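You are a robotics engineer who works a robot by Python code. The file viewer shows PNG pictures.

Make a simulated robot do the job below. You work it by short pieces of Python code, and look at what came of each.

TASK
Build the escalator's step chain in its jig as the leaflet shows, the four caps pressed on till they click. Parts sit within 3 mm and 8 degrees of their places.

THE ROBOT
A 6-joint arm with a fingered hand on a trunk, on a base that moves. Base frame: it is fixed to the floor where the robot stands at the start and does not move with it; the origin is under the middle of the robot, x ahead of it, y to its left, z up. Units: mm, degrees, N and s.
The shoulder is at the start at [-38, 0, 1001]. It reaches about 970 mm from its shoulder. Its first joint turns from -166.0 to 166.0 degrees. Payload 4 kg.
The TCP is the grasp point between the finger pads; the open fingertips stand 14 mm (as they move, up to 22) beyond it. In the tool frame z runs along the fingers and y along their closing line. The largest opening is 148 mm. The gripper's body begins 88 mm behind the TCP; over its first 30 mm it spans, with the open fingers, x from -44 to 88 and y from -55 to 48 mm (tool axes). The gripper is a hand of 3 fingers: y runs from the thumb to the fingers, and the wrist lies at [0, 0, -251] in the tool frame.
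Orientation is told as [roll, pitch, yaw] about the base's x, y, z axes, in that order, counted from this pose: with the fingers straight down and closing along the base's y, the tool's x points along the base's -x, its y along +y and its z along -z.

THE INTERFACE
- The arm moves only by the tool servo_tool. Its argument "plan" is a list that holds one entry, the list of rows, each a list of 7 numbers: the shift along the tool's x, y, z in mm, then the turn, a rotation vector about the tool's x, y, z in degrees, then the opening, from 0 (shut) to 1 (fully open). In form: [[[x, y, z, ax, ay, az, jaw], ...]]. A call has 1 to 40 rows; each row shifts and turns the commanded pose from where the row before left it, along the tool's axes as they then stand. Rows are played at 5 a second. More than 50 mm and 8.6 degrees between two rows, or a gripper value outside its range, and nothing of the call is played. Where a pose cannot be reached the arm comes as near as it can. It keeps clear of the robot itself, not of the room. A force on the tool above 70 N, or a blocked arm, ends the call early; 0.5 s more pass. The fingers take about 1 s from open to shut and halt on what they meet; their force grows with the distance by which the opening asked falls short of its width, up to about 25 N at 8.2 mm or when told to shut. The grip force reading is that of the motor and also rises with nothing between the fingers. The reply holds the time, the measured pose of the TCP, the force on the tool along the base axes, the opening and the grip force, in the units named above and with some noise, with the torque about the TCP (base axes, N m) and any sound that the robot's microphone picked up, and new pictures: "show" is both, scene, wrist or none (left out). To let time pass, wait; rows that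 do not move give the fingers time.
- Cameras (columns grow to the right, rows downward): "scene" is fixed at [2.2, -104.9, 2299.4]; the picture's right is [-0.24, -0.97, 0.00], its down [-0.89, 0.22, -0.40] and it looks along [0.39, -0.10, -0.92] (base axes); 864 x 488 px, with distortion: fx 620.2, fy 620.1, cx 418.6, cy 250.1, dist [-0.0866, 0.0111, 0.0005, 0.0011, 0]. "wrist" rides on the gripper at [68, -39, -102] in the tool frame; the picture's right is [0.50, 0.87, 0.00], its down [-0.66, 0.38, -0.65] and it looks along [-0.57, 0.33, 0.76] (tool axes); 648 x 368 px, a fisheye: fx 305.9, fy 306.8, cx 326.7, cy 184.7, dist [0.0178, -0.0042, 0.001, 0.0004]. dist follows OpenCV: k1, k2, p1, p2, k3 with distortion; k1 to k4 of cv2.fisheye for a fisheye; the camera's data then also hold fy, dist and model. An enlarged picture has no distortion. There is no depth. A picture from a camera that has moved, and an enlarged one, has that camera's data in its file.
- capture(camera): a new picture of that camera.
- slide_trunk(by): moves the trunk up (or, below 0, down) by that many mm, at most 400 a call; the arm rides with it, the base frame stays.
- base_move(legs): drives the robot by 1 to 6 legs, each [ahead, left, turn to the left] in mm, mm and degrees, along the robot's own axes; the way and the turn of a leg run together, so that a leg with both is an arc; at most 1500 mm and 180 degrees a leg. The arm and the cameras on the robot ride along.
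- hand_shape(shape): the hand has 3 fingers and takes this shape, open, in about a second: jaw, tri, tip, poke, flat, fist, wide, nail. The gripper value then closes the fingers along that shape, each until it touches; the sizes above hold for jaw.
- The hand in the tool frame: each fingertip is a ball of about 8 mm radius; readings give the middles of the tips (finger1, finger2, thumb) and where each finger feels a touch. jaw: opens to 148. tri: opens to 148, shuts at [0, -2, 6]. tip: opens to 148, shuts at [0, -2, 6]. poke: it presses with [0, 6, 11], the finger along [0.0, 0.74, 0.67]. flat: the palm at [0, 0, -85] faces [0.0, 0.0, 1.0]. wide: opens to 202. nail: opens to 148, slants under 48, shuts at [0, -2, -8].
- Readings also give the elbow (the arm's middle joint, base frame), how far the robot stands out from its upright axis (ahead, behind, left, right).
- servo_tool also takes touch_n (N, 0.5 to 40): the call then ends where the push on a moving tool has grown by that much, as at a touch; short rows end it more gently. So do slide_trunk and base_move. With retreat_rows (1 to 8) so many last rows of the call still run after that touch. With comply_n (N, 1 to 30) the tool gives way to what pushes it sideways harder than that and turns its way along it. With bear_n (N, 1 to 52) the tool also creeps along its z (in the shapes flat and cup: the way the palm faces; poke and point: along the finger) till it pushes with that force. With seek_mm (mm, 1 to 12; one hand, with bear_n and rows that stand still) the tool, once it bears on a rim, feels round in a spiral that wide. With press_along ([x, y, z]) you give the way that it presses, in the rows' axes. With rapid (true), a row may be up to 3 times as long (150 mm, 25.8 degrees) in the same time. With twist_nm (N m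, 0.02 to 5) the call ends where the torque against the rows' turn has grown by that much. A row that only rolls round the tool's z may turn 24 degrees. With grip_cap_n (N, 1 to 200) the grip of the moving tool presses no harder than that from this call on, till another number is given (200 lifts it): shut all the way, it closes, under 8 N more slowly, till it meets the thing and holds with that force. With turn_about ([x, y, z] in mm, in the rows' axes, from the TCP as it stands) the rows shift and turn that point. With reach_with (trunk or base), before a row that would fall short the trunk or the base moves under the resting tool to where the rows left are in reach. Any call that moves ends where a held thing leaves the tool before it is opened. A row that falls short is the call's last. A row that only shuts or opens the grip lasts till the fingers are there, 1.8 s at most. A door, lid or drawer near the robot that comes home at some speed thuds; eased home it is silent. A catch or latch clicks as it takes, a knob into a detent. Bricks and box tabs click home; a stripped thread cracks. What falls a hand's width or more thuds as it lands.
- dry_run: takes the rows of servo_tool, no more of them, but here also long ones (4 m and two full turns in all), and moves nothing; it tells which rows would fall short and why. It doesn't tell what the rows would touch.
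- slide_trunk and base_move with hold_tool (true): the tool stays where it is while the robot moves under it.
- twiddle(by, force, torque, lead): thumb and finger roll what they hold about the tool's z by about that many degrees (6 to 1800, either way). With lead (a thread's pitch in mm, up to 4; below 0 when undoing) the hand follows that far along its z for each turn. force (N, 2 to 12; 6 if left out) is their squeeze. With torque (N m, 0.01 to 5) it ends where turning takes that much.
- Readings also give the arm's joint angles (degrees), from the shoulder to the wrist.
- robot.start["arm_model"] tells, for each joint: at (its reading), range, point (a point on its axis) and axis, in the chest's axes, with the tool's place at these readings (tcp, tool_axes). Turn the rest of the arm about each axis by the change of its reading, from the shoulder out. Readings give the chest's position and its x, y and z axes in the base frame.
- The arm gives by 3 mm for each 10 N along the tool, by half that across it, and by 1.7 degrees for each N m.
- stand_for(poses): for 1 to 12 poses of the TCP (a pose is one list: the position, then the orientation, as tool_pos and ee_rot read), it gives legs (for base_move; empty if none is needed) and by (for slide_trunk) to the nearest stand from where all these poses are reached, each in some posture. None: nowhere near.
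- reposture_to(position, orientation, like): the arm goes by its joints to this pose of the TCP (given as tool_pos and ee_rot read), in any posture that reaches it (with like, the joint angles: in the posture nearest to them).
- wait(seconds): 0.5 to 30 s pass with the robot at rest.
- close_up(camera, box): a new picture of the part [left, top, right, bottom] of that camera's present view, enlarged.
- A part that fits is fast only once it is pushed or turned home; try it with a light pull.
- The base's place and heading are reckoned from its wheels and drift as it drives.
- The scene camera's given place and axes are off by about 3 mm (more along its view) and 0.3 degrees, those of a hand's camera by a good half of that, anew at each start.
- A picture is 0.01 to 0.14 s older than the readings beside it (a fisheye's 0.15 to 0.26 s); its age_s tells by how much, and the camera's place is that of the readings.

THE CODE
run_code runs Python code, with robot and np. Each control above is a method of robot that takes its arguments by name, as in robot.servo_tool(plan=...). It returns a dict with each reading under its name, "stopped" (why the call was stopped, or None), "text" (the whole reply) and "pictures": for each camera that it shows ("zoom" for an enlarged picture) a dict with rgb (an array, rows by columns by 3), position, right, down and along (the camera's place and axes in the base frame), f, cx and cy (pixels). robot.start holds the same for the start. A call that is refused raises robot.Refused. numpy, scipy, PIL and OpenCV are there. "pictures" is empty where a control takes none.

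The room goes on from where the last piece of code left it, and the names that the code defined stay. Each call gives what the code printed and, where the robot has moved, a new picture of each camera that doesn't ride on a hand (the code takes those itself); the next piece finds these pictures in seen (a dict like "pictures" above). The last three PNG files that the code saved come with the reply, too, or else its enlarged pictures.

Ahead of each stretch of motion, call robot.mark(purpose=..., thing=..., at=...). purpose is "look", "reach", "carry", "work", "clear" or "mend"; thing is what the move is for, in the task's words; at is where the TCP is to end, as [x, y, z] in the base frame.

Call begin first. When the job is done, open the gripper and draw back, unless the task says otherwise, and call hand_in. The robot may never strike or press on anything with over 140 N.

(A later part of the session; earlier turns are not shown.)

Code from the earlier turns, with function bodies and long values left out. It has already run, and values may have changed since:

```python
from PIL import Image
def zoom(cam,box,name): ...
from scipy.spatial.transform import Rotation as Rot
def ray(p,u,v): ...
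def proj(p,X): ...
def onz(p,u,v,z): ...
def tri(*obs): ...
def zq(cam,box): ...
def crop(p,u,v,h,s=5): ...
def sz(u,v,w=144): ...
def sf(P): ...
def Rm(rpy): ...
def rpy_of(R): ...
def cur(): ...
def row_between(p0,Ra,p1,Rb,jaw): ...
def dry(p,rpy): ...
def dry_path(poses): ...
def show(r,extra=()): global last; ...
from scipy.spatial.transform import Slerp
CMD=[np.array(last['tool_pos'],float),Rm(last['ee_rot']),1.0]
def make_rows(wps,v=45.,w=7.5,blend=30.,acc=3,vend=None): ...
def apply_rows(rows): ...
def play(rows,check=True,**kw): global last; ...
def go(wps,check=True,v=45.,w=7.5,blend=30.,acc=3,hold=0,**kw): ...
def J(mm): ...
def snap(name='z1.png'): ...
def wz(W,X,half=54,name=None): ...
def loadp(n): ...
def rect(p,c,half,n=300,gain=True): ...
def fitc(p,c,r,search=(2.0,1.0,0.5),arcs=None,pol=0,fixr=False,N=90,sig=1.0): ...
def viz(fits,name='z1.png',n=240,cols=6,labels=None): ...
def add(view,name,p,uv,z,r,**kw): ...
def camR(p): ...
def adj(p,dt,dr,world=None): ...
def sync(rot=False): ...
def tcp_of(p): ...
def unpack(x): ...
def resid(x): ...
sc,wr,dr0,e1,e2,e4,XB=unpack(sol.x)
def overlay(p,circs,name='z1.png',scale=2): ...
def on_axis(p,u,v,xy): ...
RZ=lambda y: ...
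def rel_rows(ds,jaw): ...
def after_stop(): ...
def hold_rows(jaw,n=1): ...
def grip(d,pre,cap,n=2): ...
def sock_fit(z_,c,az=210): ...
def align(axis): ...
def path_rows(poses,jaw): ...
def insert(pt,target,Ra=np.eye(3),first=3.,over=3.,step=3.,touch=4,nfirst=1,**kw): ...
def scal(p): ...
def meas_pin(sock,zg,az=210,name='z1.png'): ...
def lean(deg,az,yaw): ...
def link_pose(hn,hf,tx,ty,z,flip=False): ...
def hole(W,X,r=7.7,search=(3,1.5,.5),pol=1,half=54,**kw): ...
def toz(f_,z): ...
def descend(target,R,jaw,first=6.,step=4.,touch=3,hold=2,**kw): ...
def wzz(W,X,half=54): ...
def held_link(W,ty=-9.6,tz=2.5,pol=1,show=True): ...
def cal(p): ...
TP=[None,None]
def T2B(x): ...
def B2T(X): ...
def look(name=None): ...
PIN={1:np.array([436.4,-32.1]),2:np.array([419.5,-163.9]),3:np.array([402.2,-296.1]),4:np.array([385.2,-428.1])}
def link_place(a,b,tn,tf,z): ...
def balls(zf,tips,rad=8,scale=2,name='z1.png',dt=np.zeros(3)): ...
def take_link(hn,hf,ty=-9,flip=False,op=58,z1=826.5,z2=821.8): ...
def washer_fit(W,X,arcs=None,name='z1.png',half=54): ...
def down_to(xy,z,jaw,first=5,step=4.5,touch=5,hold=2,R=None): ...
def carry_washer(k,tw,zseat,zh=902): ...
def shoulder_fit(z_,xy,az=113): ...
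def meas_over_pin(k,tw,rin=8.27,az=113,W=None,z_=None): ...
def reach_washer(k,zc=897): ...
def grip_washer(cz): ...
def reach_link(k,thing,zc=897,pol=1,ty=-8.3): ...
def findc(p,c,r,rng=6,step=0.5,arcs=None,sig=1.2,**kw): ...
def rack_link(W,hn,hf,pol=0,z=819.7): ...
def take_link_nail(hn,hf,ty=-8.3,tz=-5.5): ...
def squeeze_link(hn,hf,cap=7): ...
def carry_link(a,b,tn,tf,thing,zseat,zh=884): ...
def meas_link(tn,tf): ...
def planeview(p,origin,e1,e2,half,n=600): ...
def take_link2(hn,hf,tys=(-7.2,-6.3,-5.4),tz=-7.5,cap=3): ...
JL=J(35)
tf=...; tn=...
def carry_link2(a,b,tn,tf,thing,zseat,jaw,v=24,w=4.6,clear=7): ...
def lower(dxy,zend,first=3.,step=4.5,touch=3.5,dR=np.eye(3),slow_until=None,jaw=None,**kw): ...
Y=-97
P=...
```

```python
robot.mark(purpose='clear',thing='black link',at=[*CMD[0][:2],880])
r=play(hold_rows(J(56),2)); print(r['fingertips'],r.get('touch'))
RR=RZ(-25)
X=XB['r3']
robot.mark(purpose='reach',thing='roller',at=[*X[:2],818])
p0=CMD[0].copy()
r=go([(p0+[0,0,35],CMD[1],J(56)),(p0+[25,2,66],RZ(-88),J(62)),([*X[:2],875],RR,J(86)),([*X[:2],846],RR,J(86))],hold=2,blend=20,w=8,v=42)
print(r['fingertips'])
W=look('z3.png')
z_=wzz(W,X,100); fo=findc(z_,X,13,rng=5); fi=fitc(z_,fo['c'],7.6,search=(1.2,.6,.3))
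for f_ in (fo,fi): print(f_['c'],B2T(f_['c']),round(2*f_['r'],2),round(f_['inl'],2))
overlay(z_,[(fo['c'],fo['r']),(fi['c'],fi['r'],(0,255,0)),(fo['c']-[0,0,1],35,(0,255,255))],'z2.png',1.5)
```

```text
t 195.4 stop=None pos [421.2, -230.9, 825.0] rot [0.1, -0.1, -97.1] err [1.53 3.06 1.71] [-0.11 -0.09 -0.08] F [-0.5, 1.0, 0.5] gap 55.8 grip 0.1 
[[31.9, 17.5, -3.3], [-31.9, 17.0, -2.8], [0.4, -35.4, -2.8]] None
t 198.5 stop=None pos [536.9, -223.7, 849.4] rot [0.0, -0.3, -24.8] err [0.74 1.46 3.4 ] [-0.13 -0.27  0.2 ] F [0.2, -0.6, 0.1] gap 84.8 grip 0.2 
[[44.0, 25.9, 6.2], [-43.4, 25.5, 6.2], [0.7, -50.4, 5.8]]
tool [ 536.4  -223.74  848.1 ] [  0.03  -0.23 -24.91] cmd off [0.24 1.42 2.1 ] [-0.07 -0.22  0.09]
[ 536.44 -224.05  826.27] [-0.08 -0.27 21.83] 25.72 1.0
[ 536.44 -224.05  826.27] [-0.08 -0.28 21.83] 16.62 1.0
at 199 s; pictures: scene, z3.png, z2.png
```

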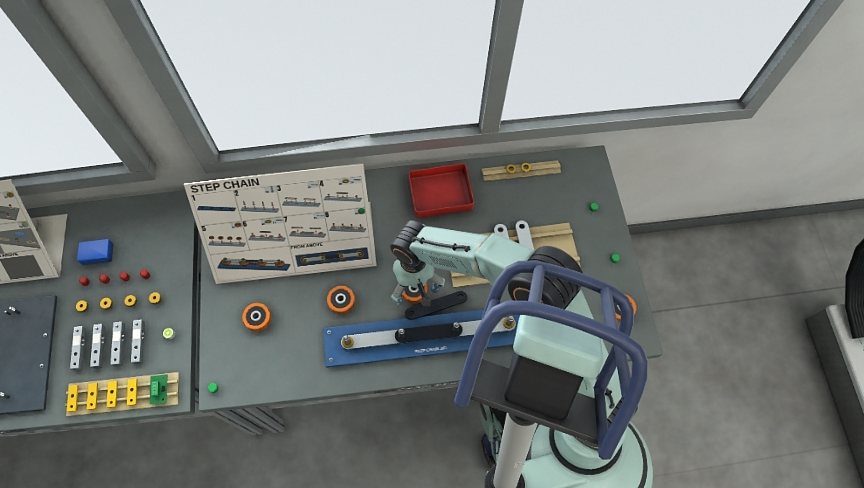

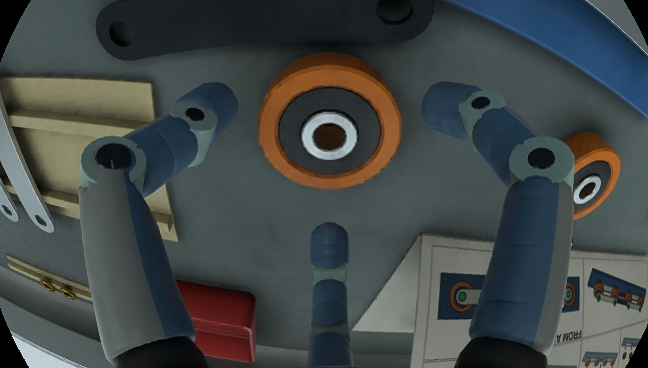

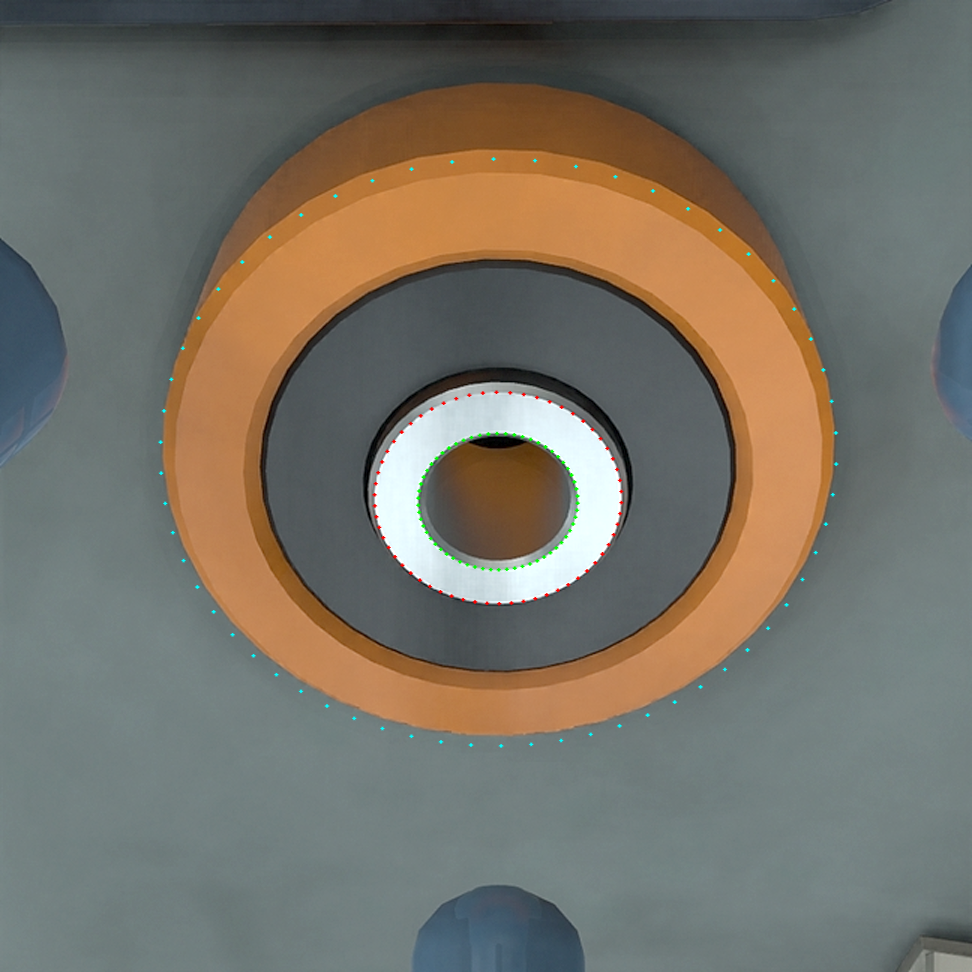

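```python
def roller_fit(W,X,name='z2.png',half=100,rng=5):
    z_=wzz(W,X,half); fo=findc(z_,X,12.86,rng=rng); fi=fitc(z_,fo['c'],8.3,search=(.8,.5,.3))
    hc=z_['position'][2]-fo['c'][2]; cz=toz(fo,z_['position'][2]-hc*12.86/fo['r'])
    for f_ in (fo,fi): print(f_['c'],B2T(f_['c']),round(2*f_['r'],2),round(f_['inl'],2))
    print('by size',cz,B2T(cz))
    overlay(z_,[(fo['c'],fo['r']),(fi['c'],fi['r'],(0,255,0)),(fo['c']-[0,0,2.3],35,(0,255,255))],name,1.0)
    return z_,fo,cz
JR=J(56)
def grip_roller(c,tz=-8.6,cap=12):
    d=TP[1]@(B2T(c)-np.array([-0.2,-0.4,tz])); p0=CMD[0]
    rows=make_rows([(p0+[d[0],d[1],d[2]*0.35],CMD[1],J(84)),(p0+d,CMD[1],J(78))],v=16,blend=6,acc=2)+hold_rows(JR,4)
    r=play(rows,grip_cap_n=cap); print(r['fingertips'],r.get('touch'),r.get('mean force'))
    W=look('z3.png'); z_,fo,cz=roller_fit(W,T2B([-0.2,-0.4,tz]),half=125); return B2T(cz),r
tr,r=grip_roller(fo['c'])
```

```text
t 200.8 stop=None pos [536.7, -224.6, 818.1] rot [0.0, -0.3, -24.9] err [ 0.24 -0.99  0.43] [-0.13 -0.27  0.1 ] F [0.4, 0.6, -0.2] gap 67.2 grip 12.2 
[[34.3, 20.5, 2.8], [-33.1, 20.0, 1.8], [0.0, -39.5, 2.7]] [[30.5, 18.0, 2.9], [-30.0, 17.1, 3.0], [1.4, -34.8, 2.7]] [0.29, -0.03, 0.51]
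tool [ 535.87 -225.1   818.55] [  0.05  -0.26 -24.95] cmd off [-0.59 -1.49  0.88] [-0.07 -0.26  0.05]
[ 536.16 -225.23  827.15] [-0.35  0.01 -8.6 ] 25.75 1.0
[ 536.19 -225.23  827.15] [-0.38  0.03 -8.6 ] 16.63 1.0
by size [ 536.07 -225.24  827.26] [-0.28 -0.03 -8.71]
at 201 s; pictures: scene, z3.png, z2.png
```

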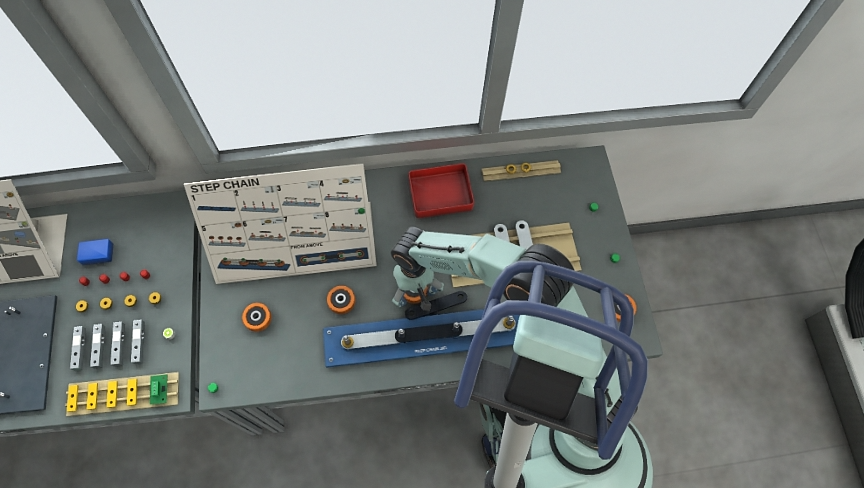

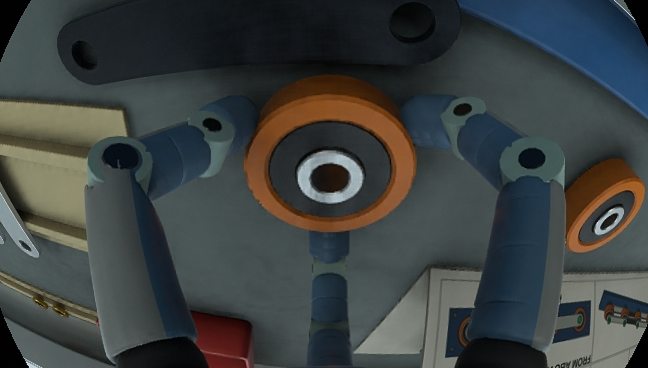

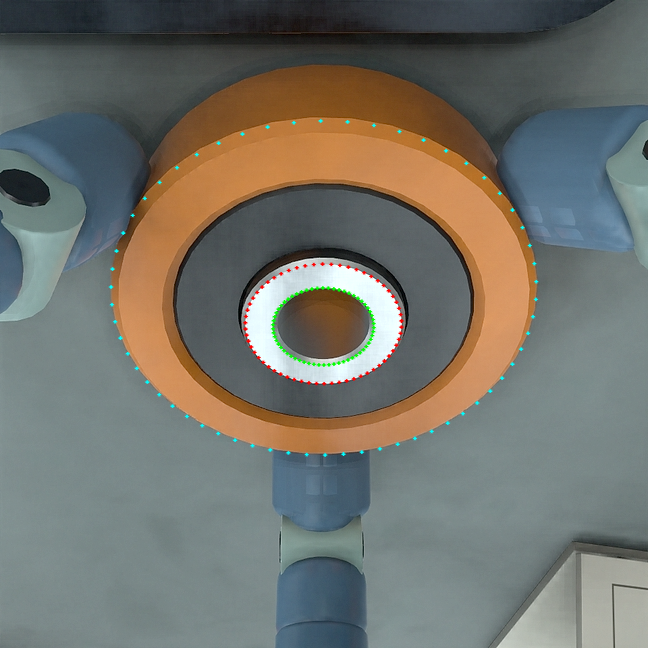

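```python
def carry_roller(k,tr,R=None,off=45,via=None,v=38):
    R=CMD[1] if R is None else R
    zh=877.4+9+24.5+tr[2]
    cam=R@np.array([67.9,-39,0]); u=cam/np.linalg.norm(cam)
    tgt=np.r_[PIN[k],zh]-R@np.r_[tr[:2],0]; pre=tgt-u*off
    robot.mark(purpose='carry',thing='roller',at=[*tgt[:2],833+24.5+tr[2]])
    p0=CMD[0].copy(); d=pre-p0; d[2]=0; L=np.linalg.norm(d); S_=Slerp([0,1],Rot.from_matrix([CMD[1],R]))
    f=min(0.35,40/L)
    wps=[(p0+[0,0,30],CMD[1],JR),(np.r_[(p0+d*f)[:2],zh+3],S_([f]).as_matrix()[0],JR)]+(via or [])+[(pre+[0,0,2],R,JR)]
    r=go(wps,hold=2,v=v,blend=22,acc=3,w=7)
    print(r['fingertips'],r.get('touch'),r.get('mean force')); assert not r['stopped']
def pin_top(W,k,half=54,name='z1.png',rng=4):
    X=np.r_[PIN[k],877.4]; z_=wzz(W,X,half); f_=findc(z_,X,3.1,rng=rng); print('pin top',f_['c'],round(2*f_['r'],2),round(f_['inl'],2),'vs PIN',f_['c'][:2]-PIN[k])
    c=f_['c']; overlay(z_,[(c,f_['r']),(c-[0,0,1.9],4.7,(0,255,255)),(c-[0,0,8.83],6.77,(0,255,0))],name,1.0); return f_
def meas_roller(k,tr):
    W=look('z3.png'); z_,fo,cz=roller_fit(W,T2B(tr),half=125,rng=3); f_=pin_top(W,k)
    d=f_['c'][:2]-cz[:2]; print('move',d); return d,B2T(cz)
carry_roller(3,tr)
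d,tr=meas_roller(3,tr)
```

```text
t 202.8 stop=None pos [447.7, -290.9, 903.4] rot [0.2, -0.4, -24.9] err [-0.3   1.62 -0.79] [ 0.01 -0.45  0.1 ] F [-0.8, -0.5, -3.0] gap 67.3 grip 11.6 
[[35.0, 19.4, 2.8], [-33.1, 20.0, 1.8], [0.0, -39.5, 2.7]] [[31.0, 16.2, 3.1], [-30.1, 17.0, 2.7], [1.7, -35.4, 3.2]] [-0.46, -0.22, -1.57]
tool [ 448.45 -293.16  902.98] [  0.08  -0.36 -24.84] cmd off [ 0.44 -0.64 -1.21] [-0.08 -0.36  0.16]
[ 448.49 -293.36  911.69] [-0.18 -0.15 -8.71] 25.73 1.0
[ 448.49 -293.36  911.69] [-0.18 -0.15 -8.71] 16.6 0.99
by size [ 448.49 -293.34  911.71] [-0.17 -0.14 -8.73]
pin top [ 404.26 -298.03  877.4 ] 6.23 0.98 vs PIN [ 0.86 -1.53]
move [-44.23  -4.69]
at 203 s; pictures: scene, z3.png, z2.png, z1.png
```

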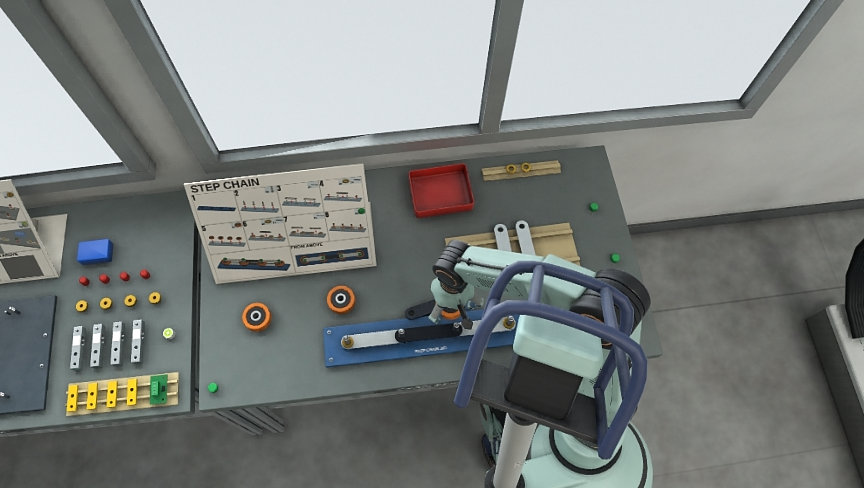

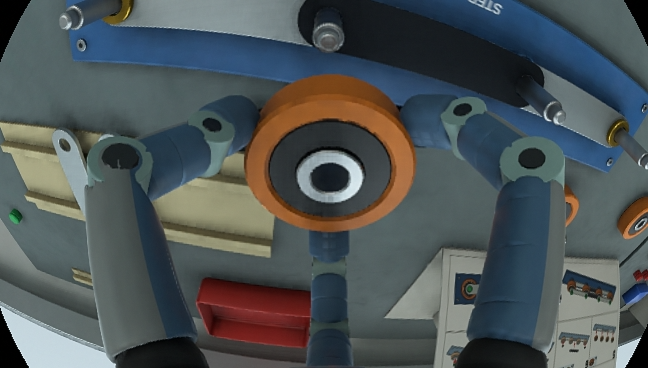

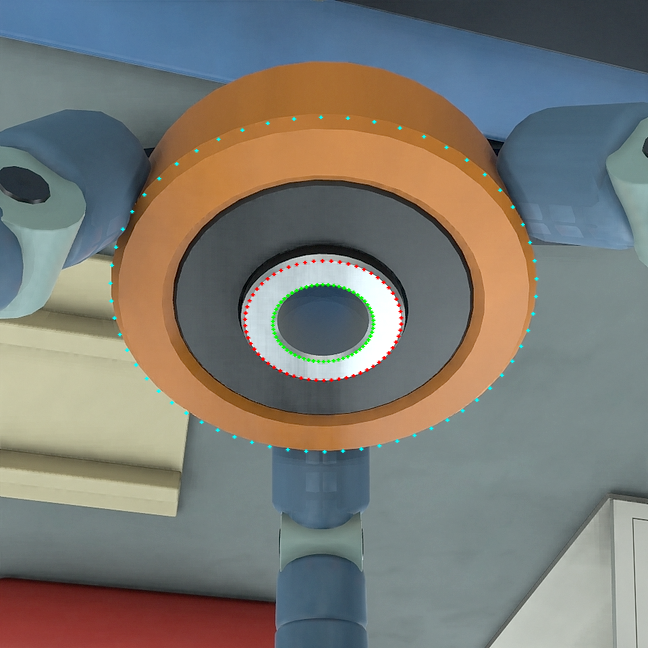

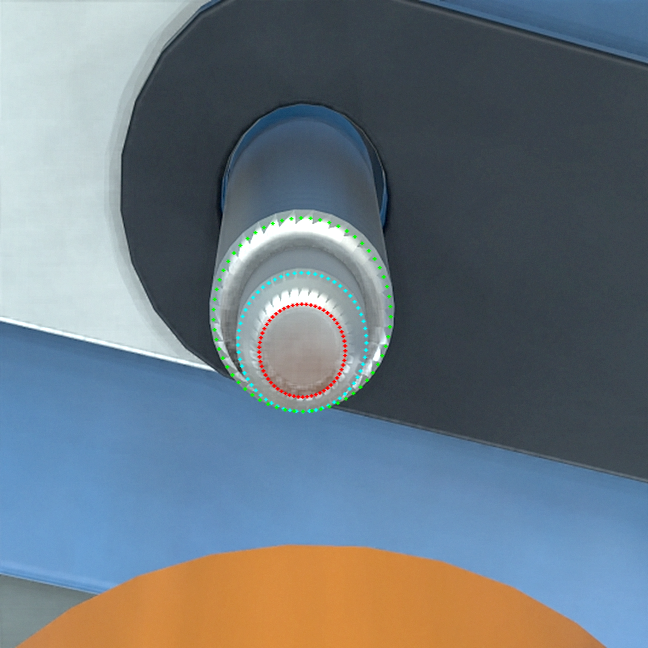

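```python
def put_roller(d,tr,zseat=833):
    p0=CMD[0].copy(); zb=24.5+tr[2]
    r=go([(np.r_[p0[:2]+d,877.4+4.5+zb],CMD[1],JR)],v=20,acc=2,hold=1)
    r=lower([0,0],zseat+zb-3,first=3,slow_until=865+zb,jaw=JR,touch=3.5)
    W=look('z3.png'); print('expected',round(zseat+zb,1),'got',TP[0][2]); return W,r
W,r=put_roller(d,tr)
```

```text
t 203.9 stop=None pos [405.1, -295.5, 896.4] rot [0.2, -0.4, -24.9] err [ 0.88  2.35 -1.27] [ 0.01 -0.45  0.1 ] F [0.0, -0.4, 0.0] gap 67.3 grip 11.5 
t 207.3 stop=stopped in row 14: the force on the tool changed by as much as was asked; the commanded pose now lies on the row's line, as far along as the tool got pos [404.7, -296.1, 849.6] rot [-0.1, -0.4, -24.8] err [0.48 1.75 3.82] [-0.26 -0.32  0.2 ] F [-0.8, 0.3, 0.8] gap 67.2 grip 11.9 
[[35.7, 19.9, 3.7], [-33.6, 17.9, 3.4], [0.0, -39.5, 2.7]] [[31.3, 16.5, 3.0], [-30.4, 17.3, 3.0], [0.6, -34.3, 3.0]]
tool [ 404.44 -296.58  850.43] [ -0.04  -0.29 -24.88] cmd off [0.23 1.27 0.83] [-0.16 -0.25  0.12]
expected 848.8 got 850.4261449307257
at 207 s; pictures: scene, z3.png
```

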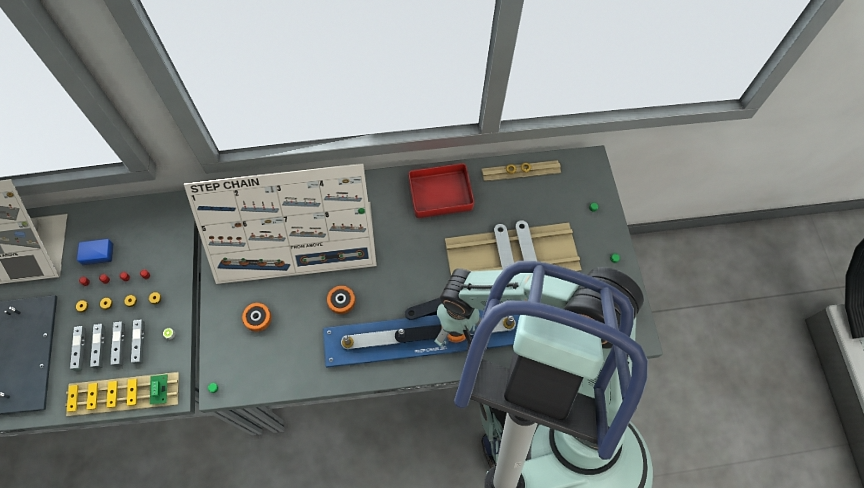

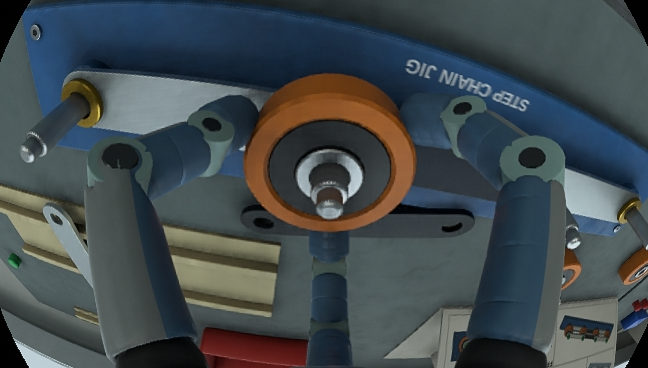

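```python
def release_roller():
    robot.mark(purpose='clear',thing='roller',at=[*CMD[0][:2],897])
    r=play(hold_rows(J(82),1)); print(r.get('touch'))
def reach_roller(X,R,zc=899,zm=848):
    robot.mark(purpose='reach',thing='roller',at=[*X[:2],818])
    p0=CMD[0].copy(); d=np.array(X)-p0; d[2]=0; L=np.linalg.norm(d); u=d/L
    r=go([(np.r_[p0[:2],zc+3],CMD[1],J(86)),(np.r_[(p0+u*max(L-60,L*.6))[:2],zc],R,J(86)),([*X[:2],872],R,J(86)),([*X[:2],zm],R,J(86))],hold=2,blend=18,w=8,v=42)
    W=look('z3.png'); return roller_fit(W,X,rng=9,half=110)
release_roller()
X=np.array([359,-722,826.3])
z_,fo,cz=reach_roller(X,RR)
```

```text
t 208.4 stop=None pos [404.7, -296.1, 849.4] rot [-0.1, -0.4, -24.8] err [ 0.26  0.48 -1.03] [-0.26 -0.32  0.2 ] F [0.0, -0.2, -0.4] gap 81.4 grip 0.1 
None
t 211.9 stop=None pos [357.2, -721.3, 850.0] rot [0.0, -0.4, -24.8] err [-1.79  0.65  2.01] [-0.17 -0.36  0.2 ] F [0.2, 0.2, -1.0] gap 85.1 grip 0.1 
tool [ 358.24 -720.24  850.04] [  0.07  -0.24 -24.87] cmd off [-0.74  1.7   2.05] [-0.04 -0.25  0.13]
[ 358.16 -720.86  826.3 ] [-0.08 -0.62 23.74] 25.65 1.0
[ 358.18 -720.86  826.3 ] [-0.1  -0.61 23.74] 16.54 0.96
by size [ 358.37 -720.84  825.96] [-0.26 -0.51 24.08]
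at 212 s; pictures: scene, z3.png, z2.png
```

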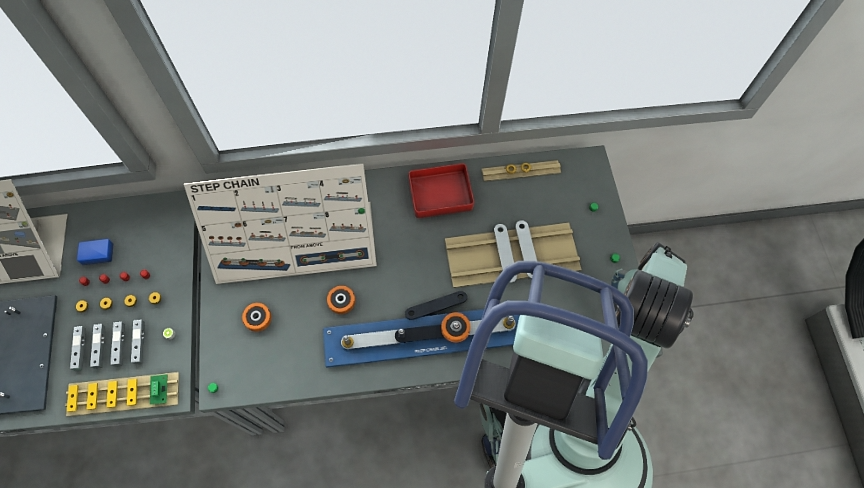

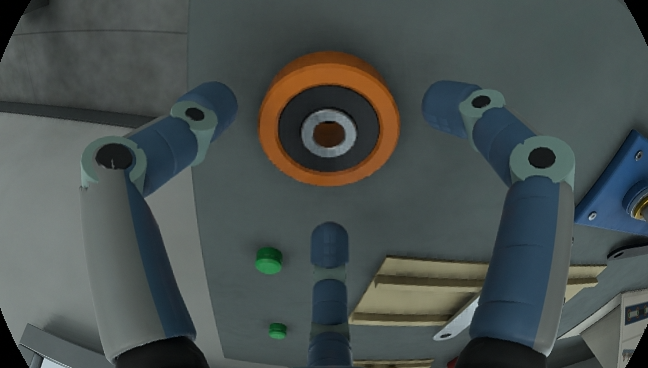

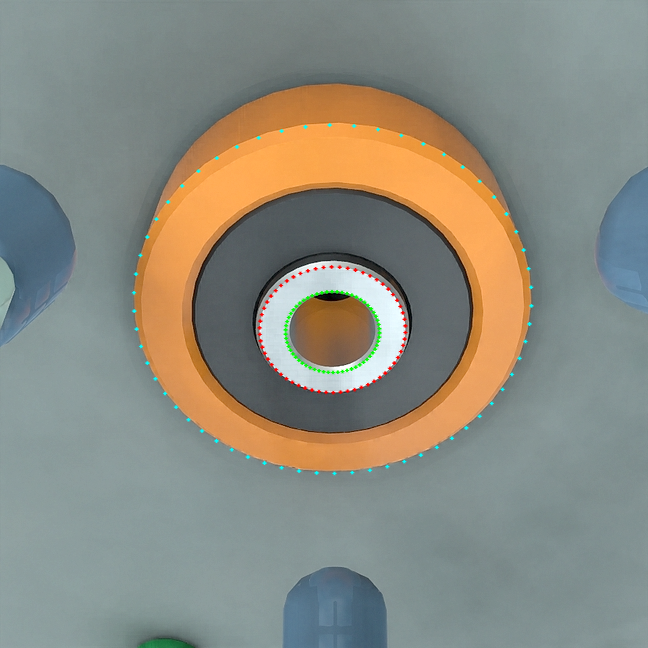

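```python
W=look()
zB=wzz(W,[493,-760,810],54); zA=wzz(W,[650,-757,810],54)
Image.fromarray(np.hstack([zB['rgb'],zA['rgb']])).save('caps.png')
tr,r=grip_roller(cz)
assert r['grasp_force']>9 and all(t is not None for t in r['touch'])
carry_roller(4,tr)
d,tr=meas_roller(4,tr)
Image.fromarray(np.hstack([zB['rgb'],zA['rgb']])).save('z2.png')
```

```text
tool [ 358.24 -720.24  850.04] [  0.07  -0.24 -24.87] cmd off [0. 0. 0.] [-0.04 -0.25  0.13]
t 214.4 stop=None pos [358.0, -720.6, 815.5] rot [-0.1, -0.4, -24.8] err [-0.39 -0.21 -1.86] [-0.26 -0.32  0.2 ] F [0.4, 0.5, -0.4] gap 67.6 grip 11.6 
[[34.7, 20.1, 3.0], [-33.4, 19.7, 2.5], [0.1, -39.8, 3.5]] [[30.2, 17.3, 2.9], [-29.0, 17.6, 3.0], [0.5, -35.5, 3.2]] [0.49, 0.03, 0.5]
tool [ 358.97 -720.84  815.44] [ -0.02  -0.3  -24.88] cmd off [ 0.58 -0.45 -1.92] [-0.14 -0.26  0.12]
[ 358.91 -721.95  824.04] [-0.45 -1.03 -8.6 ] 26.16 0.8
[ 359.37 -721.4   824.04] [-0.64 -0.34 -8.6 ] 15.64 0.99
by size [ 357.59 -722.07  825.6 ] [  0.69  -1.7  -10.17]
t 217.3 stop=None pos [432.3, -422.1, 903.8] rot [-0.1, -0.3, -24.9] err [-0.19  1.46  1.06] [-0.22 -0.23  0.1 ] F [0.1, -0.1, -1.9] gap 67.5 grip 11.9 
[[34.7, 20.1, 3.0], [-33.2, 20.5, 3.1], [0.1, -39.8, 3.5]] [[30.4, 16.9, 3.5], [-28.7, 17.7, 2.6], [0.3, -34.1, 2.4]] [-0.01, 0.05, -1.75]
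tool [ 433.5  -422.8   903.38] [ -0.1   -0.29 -24.91] cmd off [1.02 0.76 0.64] [-0.21 -0.22  0.09]
[ 432.9  -423.54  913.54] [  0.19  -0.95 -10.17] 25.87 0.99
[ 432.94 -423.48  913.54] [  0.18  -0.87 -10.17] 16.61 0.99
by size [ 432.45 -423.58  914.07] [  0.57  -1.17 -10.7 ]
pin top [ 388.65 -427.03  877.4 ] 6.21 0.94 vs PIN [2.35 1.57]
move [-43.8   -3.44]
at 217 s; pictures: scene, z3.png, z1.png, z2.png
```

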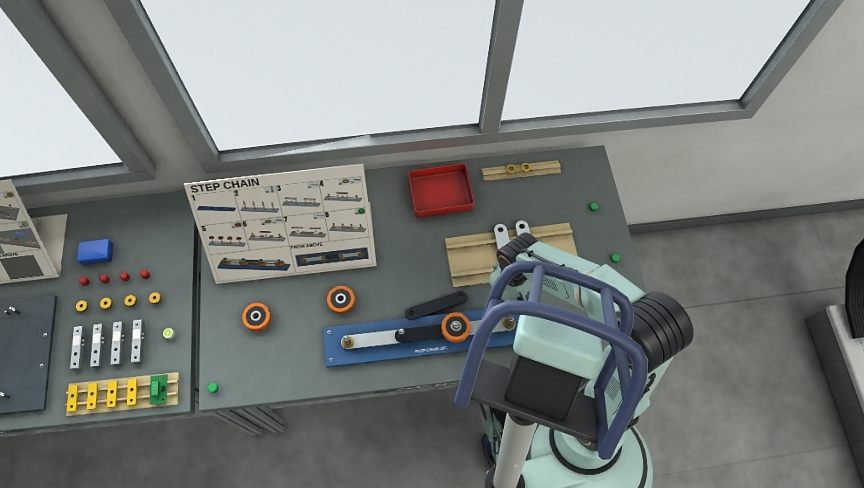

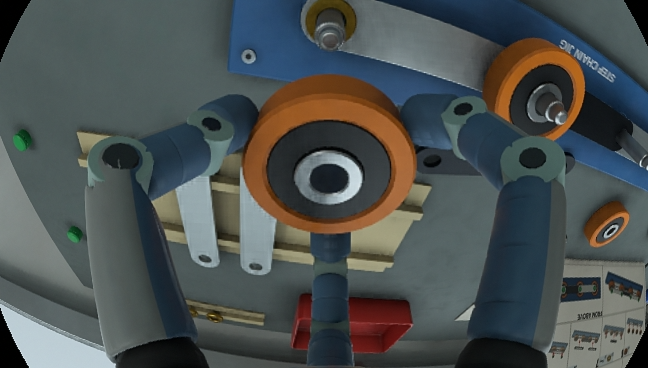

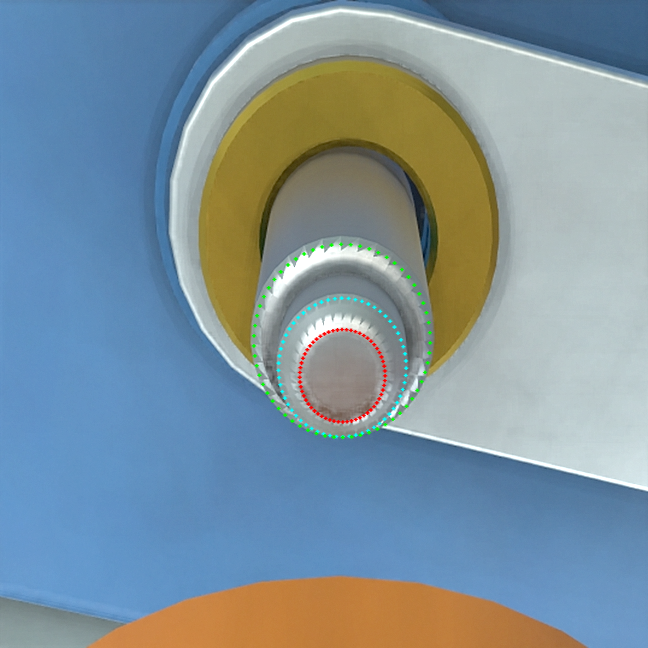

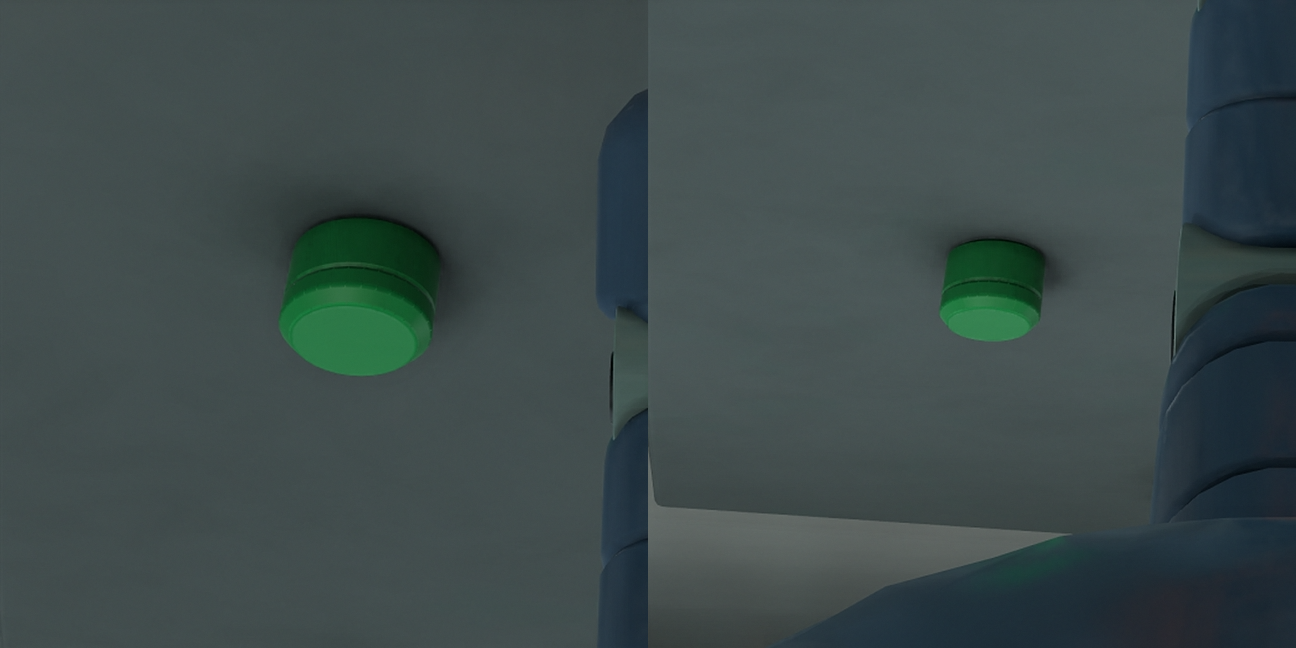

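```python
W=look(); z_,fo,cz=roller_fit(W,T2B([0.2,-0.9,-10.2]),half=125,rng=2,name='z1.png')
f_=pin_top(W,4,name='z2.png')
d=f_['c'][:2]-(cz[:2]+fo['c'][:2])/2; print(d)
assert np.linalg.norm(d-[-44.05,-3.5])<0.6
W,r=put_roller(d,np.array([0.3,-1,-10.3]))
```

```text
tool [ 433.5  -422.8   903.38] [ -0.1   -0.29 -24.91] cmd off [0. 0. 0.] [-0.21 -0.22  0.09]
[ 432.89 -423.55  913.58] [  0.19  -0.96 -10.2 ] 25.86 1.0
[ 432.94 -423.49  913.58] [  0.17  -0.88 -10.2 ] 16.61 0.98
by size [ 432.49 -423.59  914.06] [  0.53  -1.16 -10.68]
pin top [ 388.66 -427.02  877.4 ] 6.2 0.96 vs PIN [2.36 1.58]
[-44.03  -3.45]
t 218.5 stop=None pos [388.1, -427.2, 896.2] rot [0.0, -0.4, -24.9] err [-1.37 -0.95  0.1 ] [-0.17 -0.36  0.1 ] F [-0.1, 0.4, -1.4] gap 67.5 grip 12.4 
t 222.0 stop=stopped in row 15: the force on the tool changed by as much as was asked; the commanded pose now lies on the row's line, as far along as the tool got pos [388.3, -426.9, 848.6] rot [0.0, -0.3, -25.0] err [-1.17 -0.64  4.4 ] [-0.13 -0.27  0.  ] F [-1.2, -0.1, -1.3] gap 67.5 grip 12.6 
[[34.7, 20.1, 3.0], [-34.7, 20.3, 3.0], [0.1, -39.8, 3.5]] [[30.6, 17.1, 2.5], [-28.9, 16.4, 3.2], [0.2, -35.2, 2.7]]
tool [ 388.   -428.57  848.62] [ -0.11  -0.16 -24.88] cmd off [-1.47 -2.31  0.02] [-0.17 -0.1   0.12]
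expected 847.2 got 848.6223182774613
at 222 s; pictures: scene, z1.png, z2.png, z3.png
```

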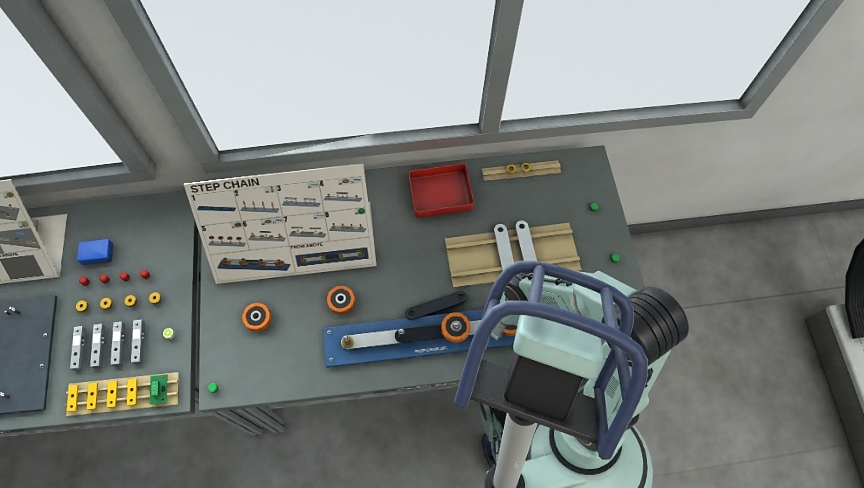

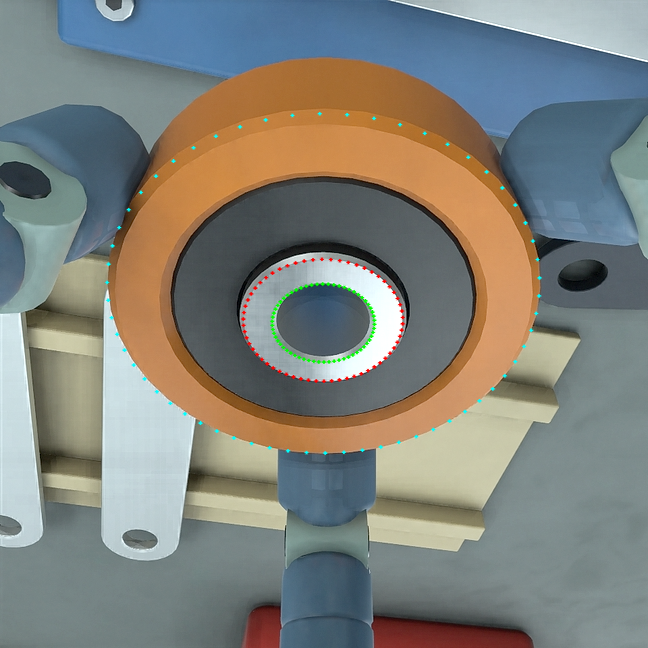

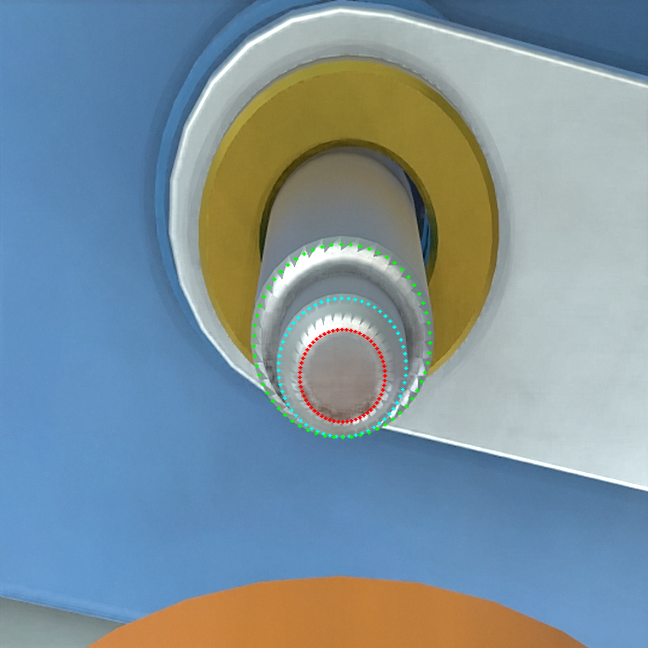

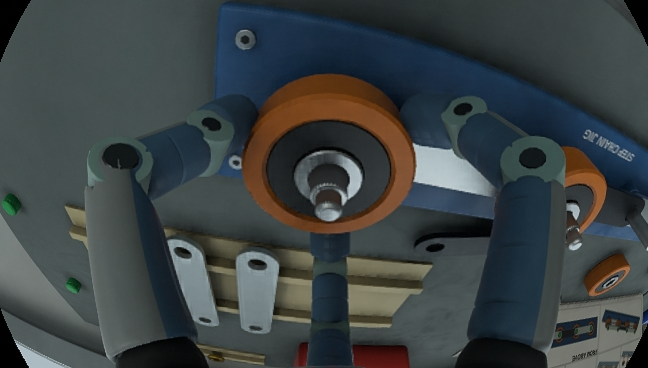

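```python
release_roller()
z_,fo,cz=reach_roller(XB['r2'],RR)
```

```text
t 223.2 stop=None pos [389.2, -427.4, 849.2] rot [0.0, -0.3, -25.0] err [1.2  1.17 0.58] [-0.13 -0.27  0.  ] F [-0.4, -1.2, -0.3] gap 81.5 grip 0.1 
None
t 226.7 stop=None pos [554.2, -37.9, 848.2] rot [0.0, -0.3, -25.0] err [0.89 1.33 0.19] [-0.13 -0.27 -0.  ] F [-0.1, 0.3, 0.0] gap 85.5 grip 0.1 
tool [553.6  -37.19 847.2 ] [ -0.02  -0.26 -24.87] cmd off [ 0.3   2.04 -0.81] [-0.13 -0.23  0.13]
[554.79 -38.34 826.26] [-1.46 -0.54 20.94] 25.62 1.0
[554.79 -38.33 826.26] [-1.46 -0.53 20.94] 16.55 1.0
by size [555.07 -38.31 825.78] [-1.7  -0.39 21.43]
at 227 s; pictures: scene, z3.png, z2.png
```

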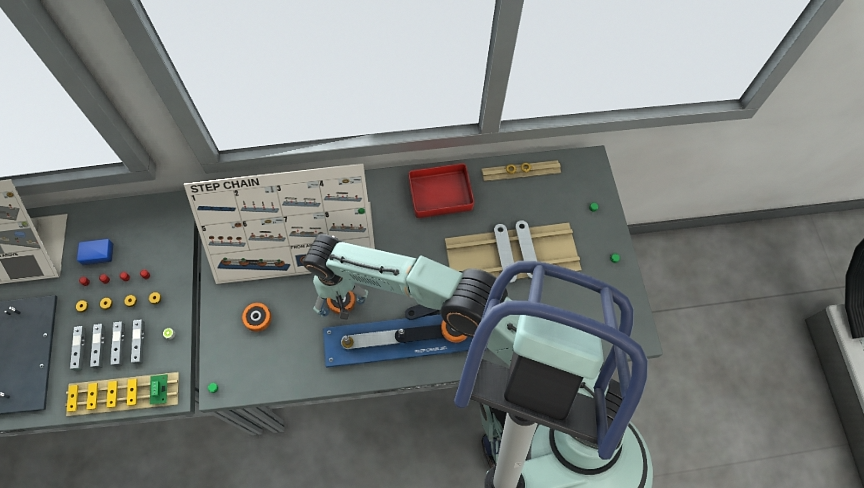

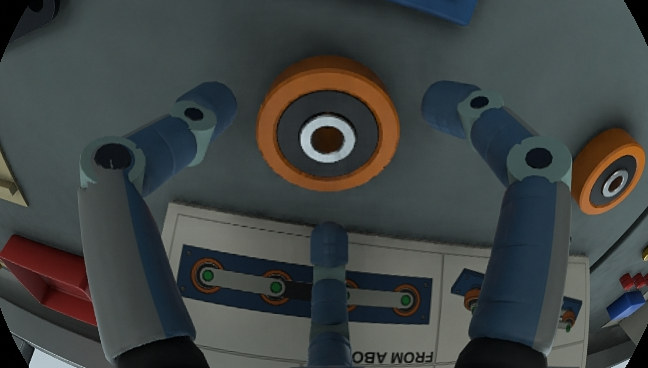

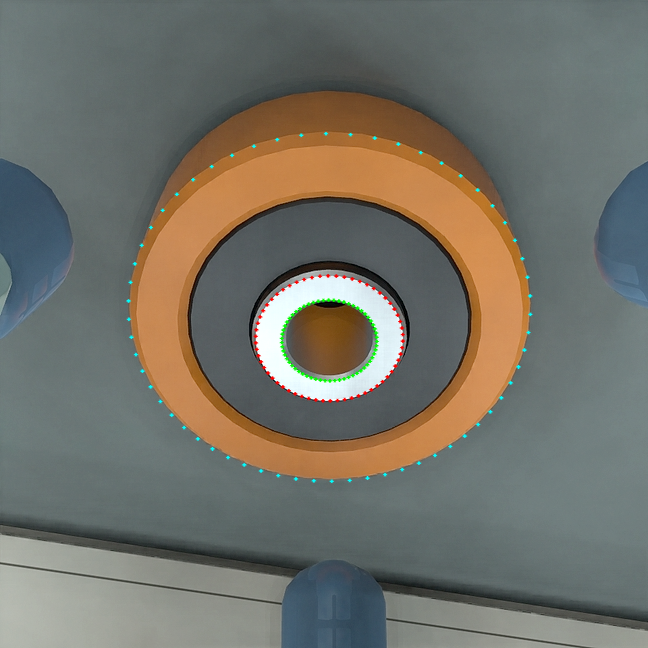

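```python
W=look()
z1_,f1_,c1_=roller_fit(W,np.array([555,178,826.3]),name=None,half=60,rng=12); XB['r1']=f1_['c']
zs=zoom('scene',[300,160,400,240],'z0.png')
tr,r=grip_roller(cz)
assert r['grasp_force']>9 and all(t is not None for t in r['touch'])
carry_roller(2,tr)
d,tr=meas_roller(2,tr)
Image.fromarray(zs['rgb']).save('z3.png')
```

```text
tool [553.6  -37.19 847.2 ] [ -0.02  -0.26 -24.87] cmd off [0. 0. 0.] [-0.13 -0.23  0.13]
[561.77 179.51 826.3 ] [ 83.83 200.04  20.47] 25.81 1.0
[561.79 179.53 826.3 ] [ 83.81 200.07  20.47] 16.66 0.98
by size [561.4  178.67 826.74] [ 83.81 199.13  20.03]
t 229.0 stop=None pos [555.1, -37.8, 817.4] rot [0.1, -0.3, -25.0] err [0.01 0.08 0.22] [-0.04 -0.31  0.  ] F [-0.4, 0.3, 0.4] gap 68.0 grip 12.1 
[[35.4, 20.2, 3.6], [-33.9, 20.2, 3.8], [-0.5, -40.4, 3.5]] [[30.3, 16.5, 3.9], [-29.2, 16.6, 4.7], [1.1, -35.2, 3.1]] [0.26, 0.34, 1.18]
tool [556.34 -38.47 818.6 ] [  0.08  -0.29 -24.87] cmd off [ 1.25 -0.59  1.41] [-0.05 -0.3   0.13]
[555.43 -38.99 827.2 ] [ 0.56 -0.85 -8.6 ] 25.52 1.0
[555.42 -38.99 827.2 ] [ 0.57 -0.85 -8.6 ] 16.48 1.0
by size [556.03 -38.94 826.46] [ 0.04 -0.55 -7.87]
t 231.1 stop=None pos [465.7, -157.7, 904.0] rot [0.1, -0.5, -24.9] err [-0.01  2.98 -1.03] [-0.12 -0.5   0.1 ] F [0.6, 0.0, -2.2] gap 68.0 grip 11.3 
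[[33.6, 19.7, 4.0], [-34.2, 18.1, 3.4], [0.0, -39.7, 4.5]] [[29.8, 16.8, 4.1], [-29.7, 16.5, 3.9], [1.3, -35.0, 3.5]] [-0.7, -0.01, -1.34]
tool [ 466.52 -159.97  904.44] [  0.05  -0.35 -24.95] cmd off [ 0.81  0.71 -0.58] [-0.11 -0.34  0.05]
[ 465.91 -160.56  912.31] [ 0.26 -0.78 -7.87] 25.66 1.0
[ 465.92 -160.58  912.31] [ 0.24 -0.8  -7.87] 16.56 1.0
by size [ 466.07 -160.55  912.11] [ 0.11 -0.71 -7.67]
pin top [ 421.49 -165.83  877.4 ] 6.21 0.93 vs PIN [ 0.89 -0.83]
move [-44.58  -5.28]
at 231 s; pictures: scene, z2.png, z1.png, z3.png
```

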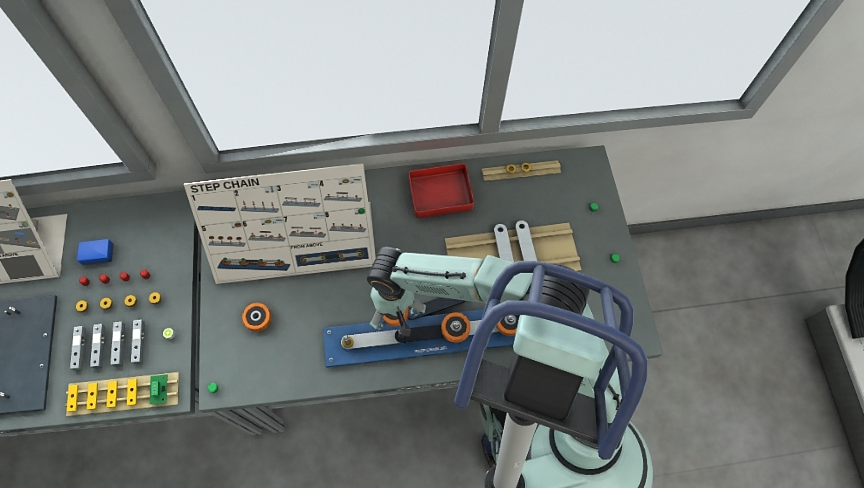

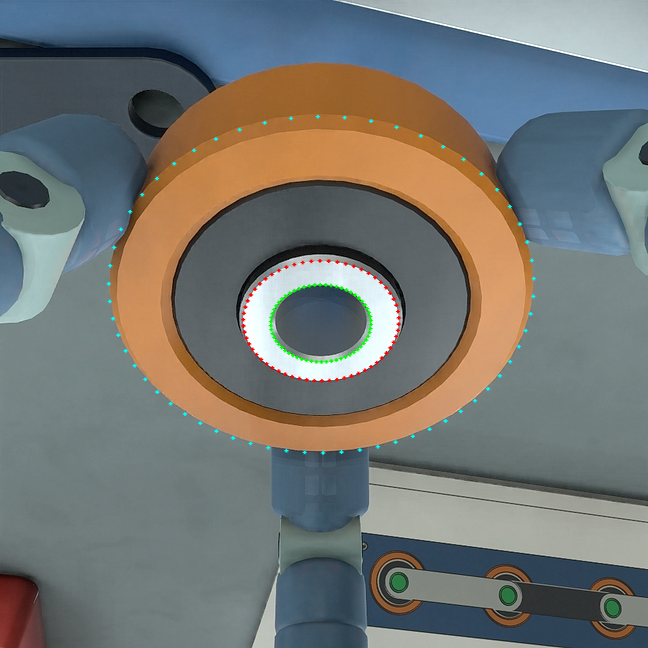

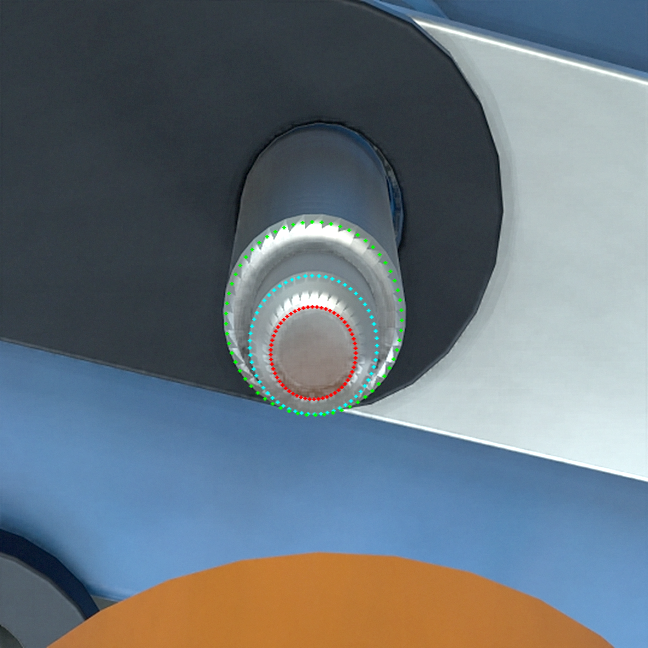

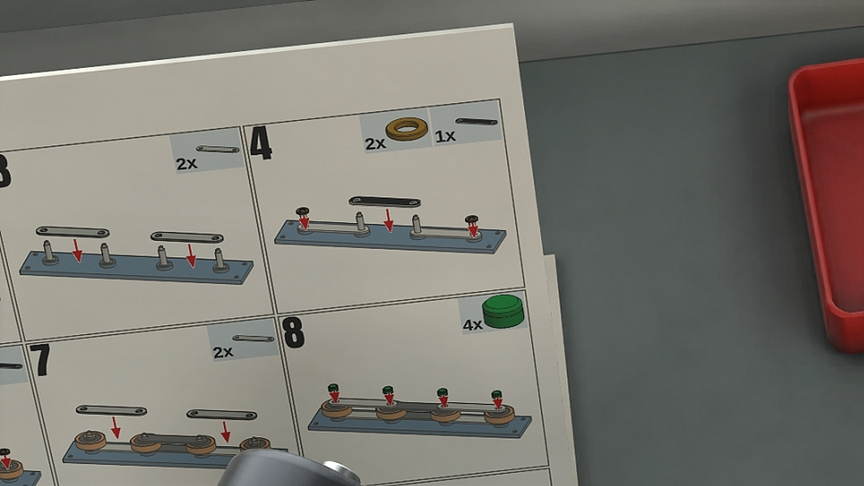

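```python
W,r=put_roller(d,tr)
```

```text
t 232.3 stop=None pos [419.3, -165.6, 898.4] rot [0.1, -0.5, -24.9] err [-2.64 -0.35 -0.33] [-0.12 -0.5   0.1 ] F [0.1, 0.5, -1.3] gap 68.1 grip 12.0 
t 234.0 stop=stopped in row 6: the force on the tool changed by as much as was asked; the commanded pose now lies on the row's line, as far along as the tool got pos [420.6, -166.0, 887.2] rot [0.1, -0.3, -24.9] err [-1.33 -0.75 40.36] [-0.04 -0.31  0.1 ] F [0.2, -0.4, -0.1] gap 68.1 grip 12.0 
[[34.9, 20.2, 4.0], [-34.6, 18.7, 2.5], [0.0, -41.0, 4.4]] [[30.1, 15.5, 3.7], [-29.3, 16.4, 4.3], [1.2, -34.8, 3.9]]
tool [ 420.95 -166.39  886.52] [  0.12  -0.29 -24.87] cmd off [-0.98 -1.14 -0.68] [-0.02 -0.31  0.13]
expected 849.8 got 886.5208385951224
at 234 s; pictures: scene, z3.png
```

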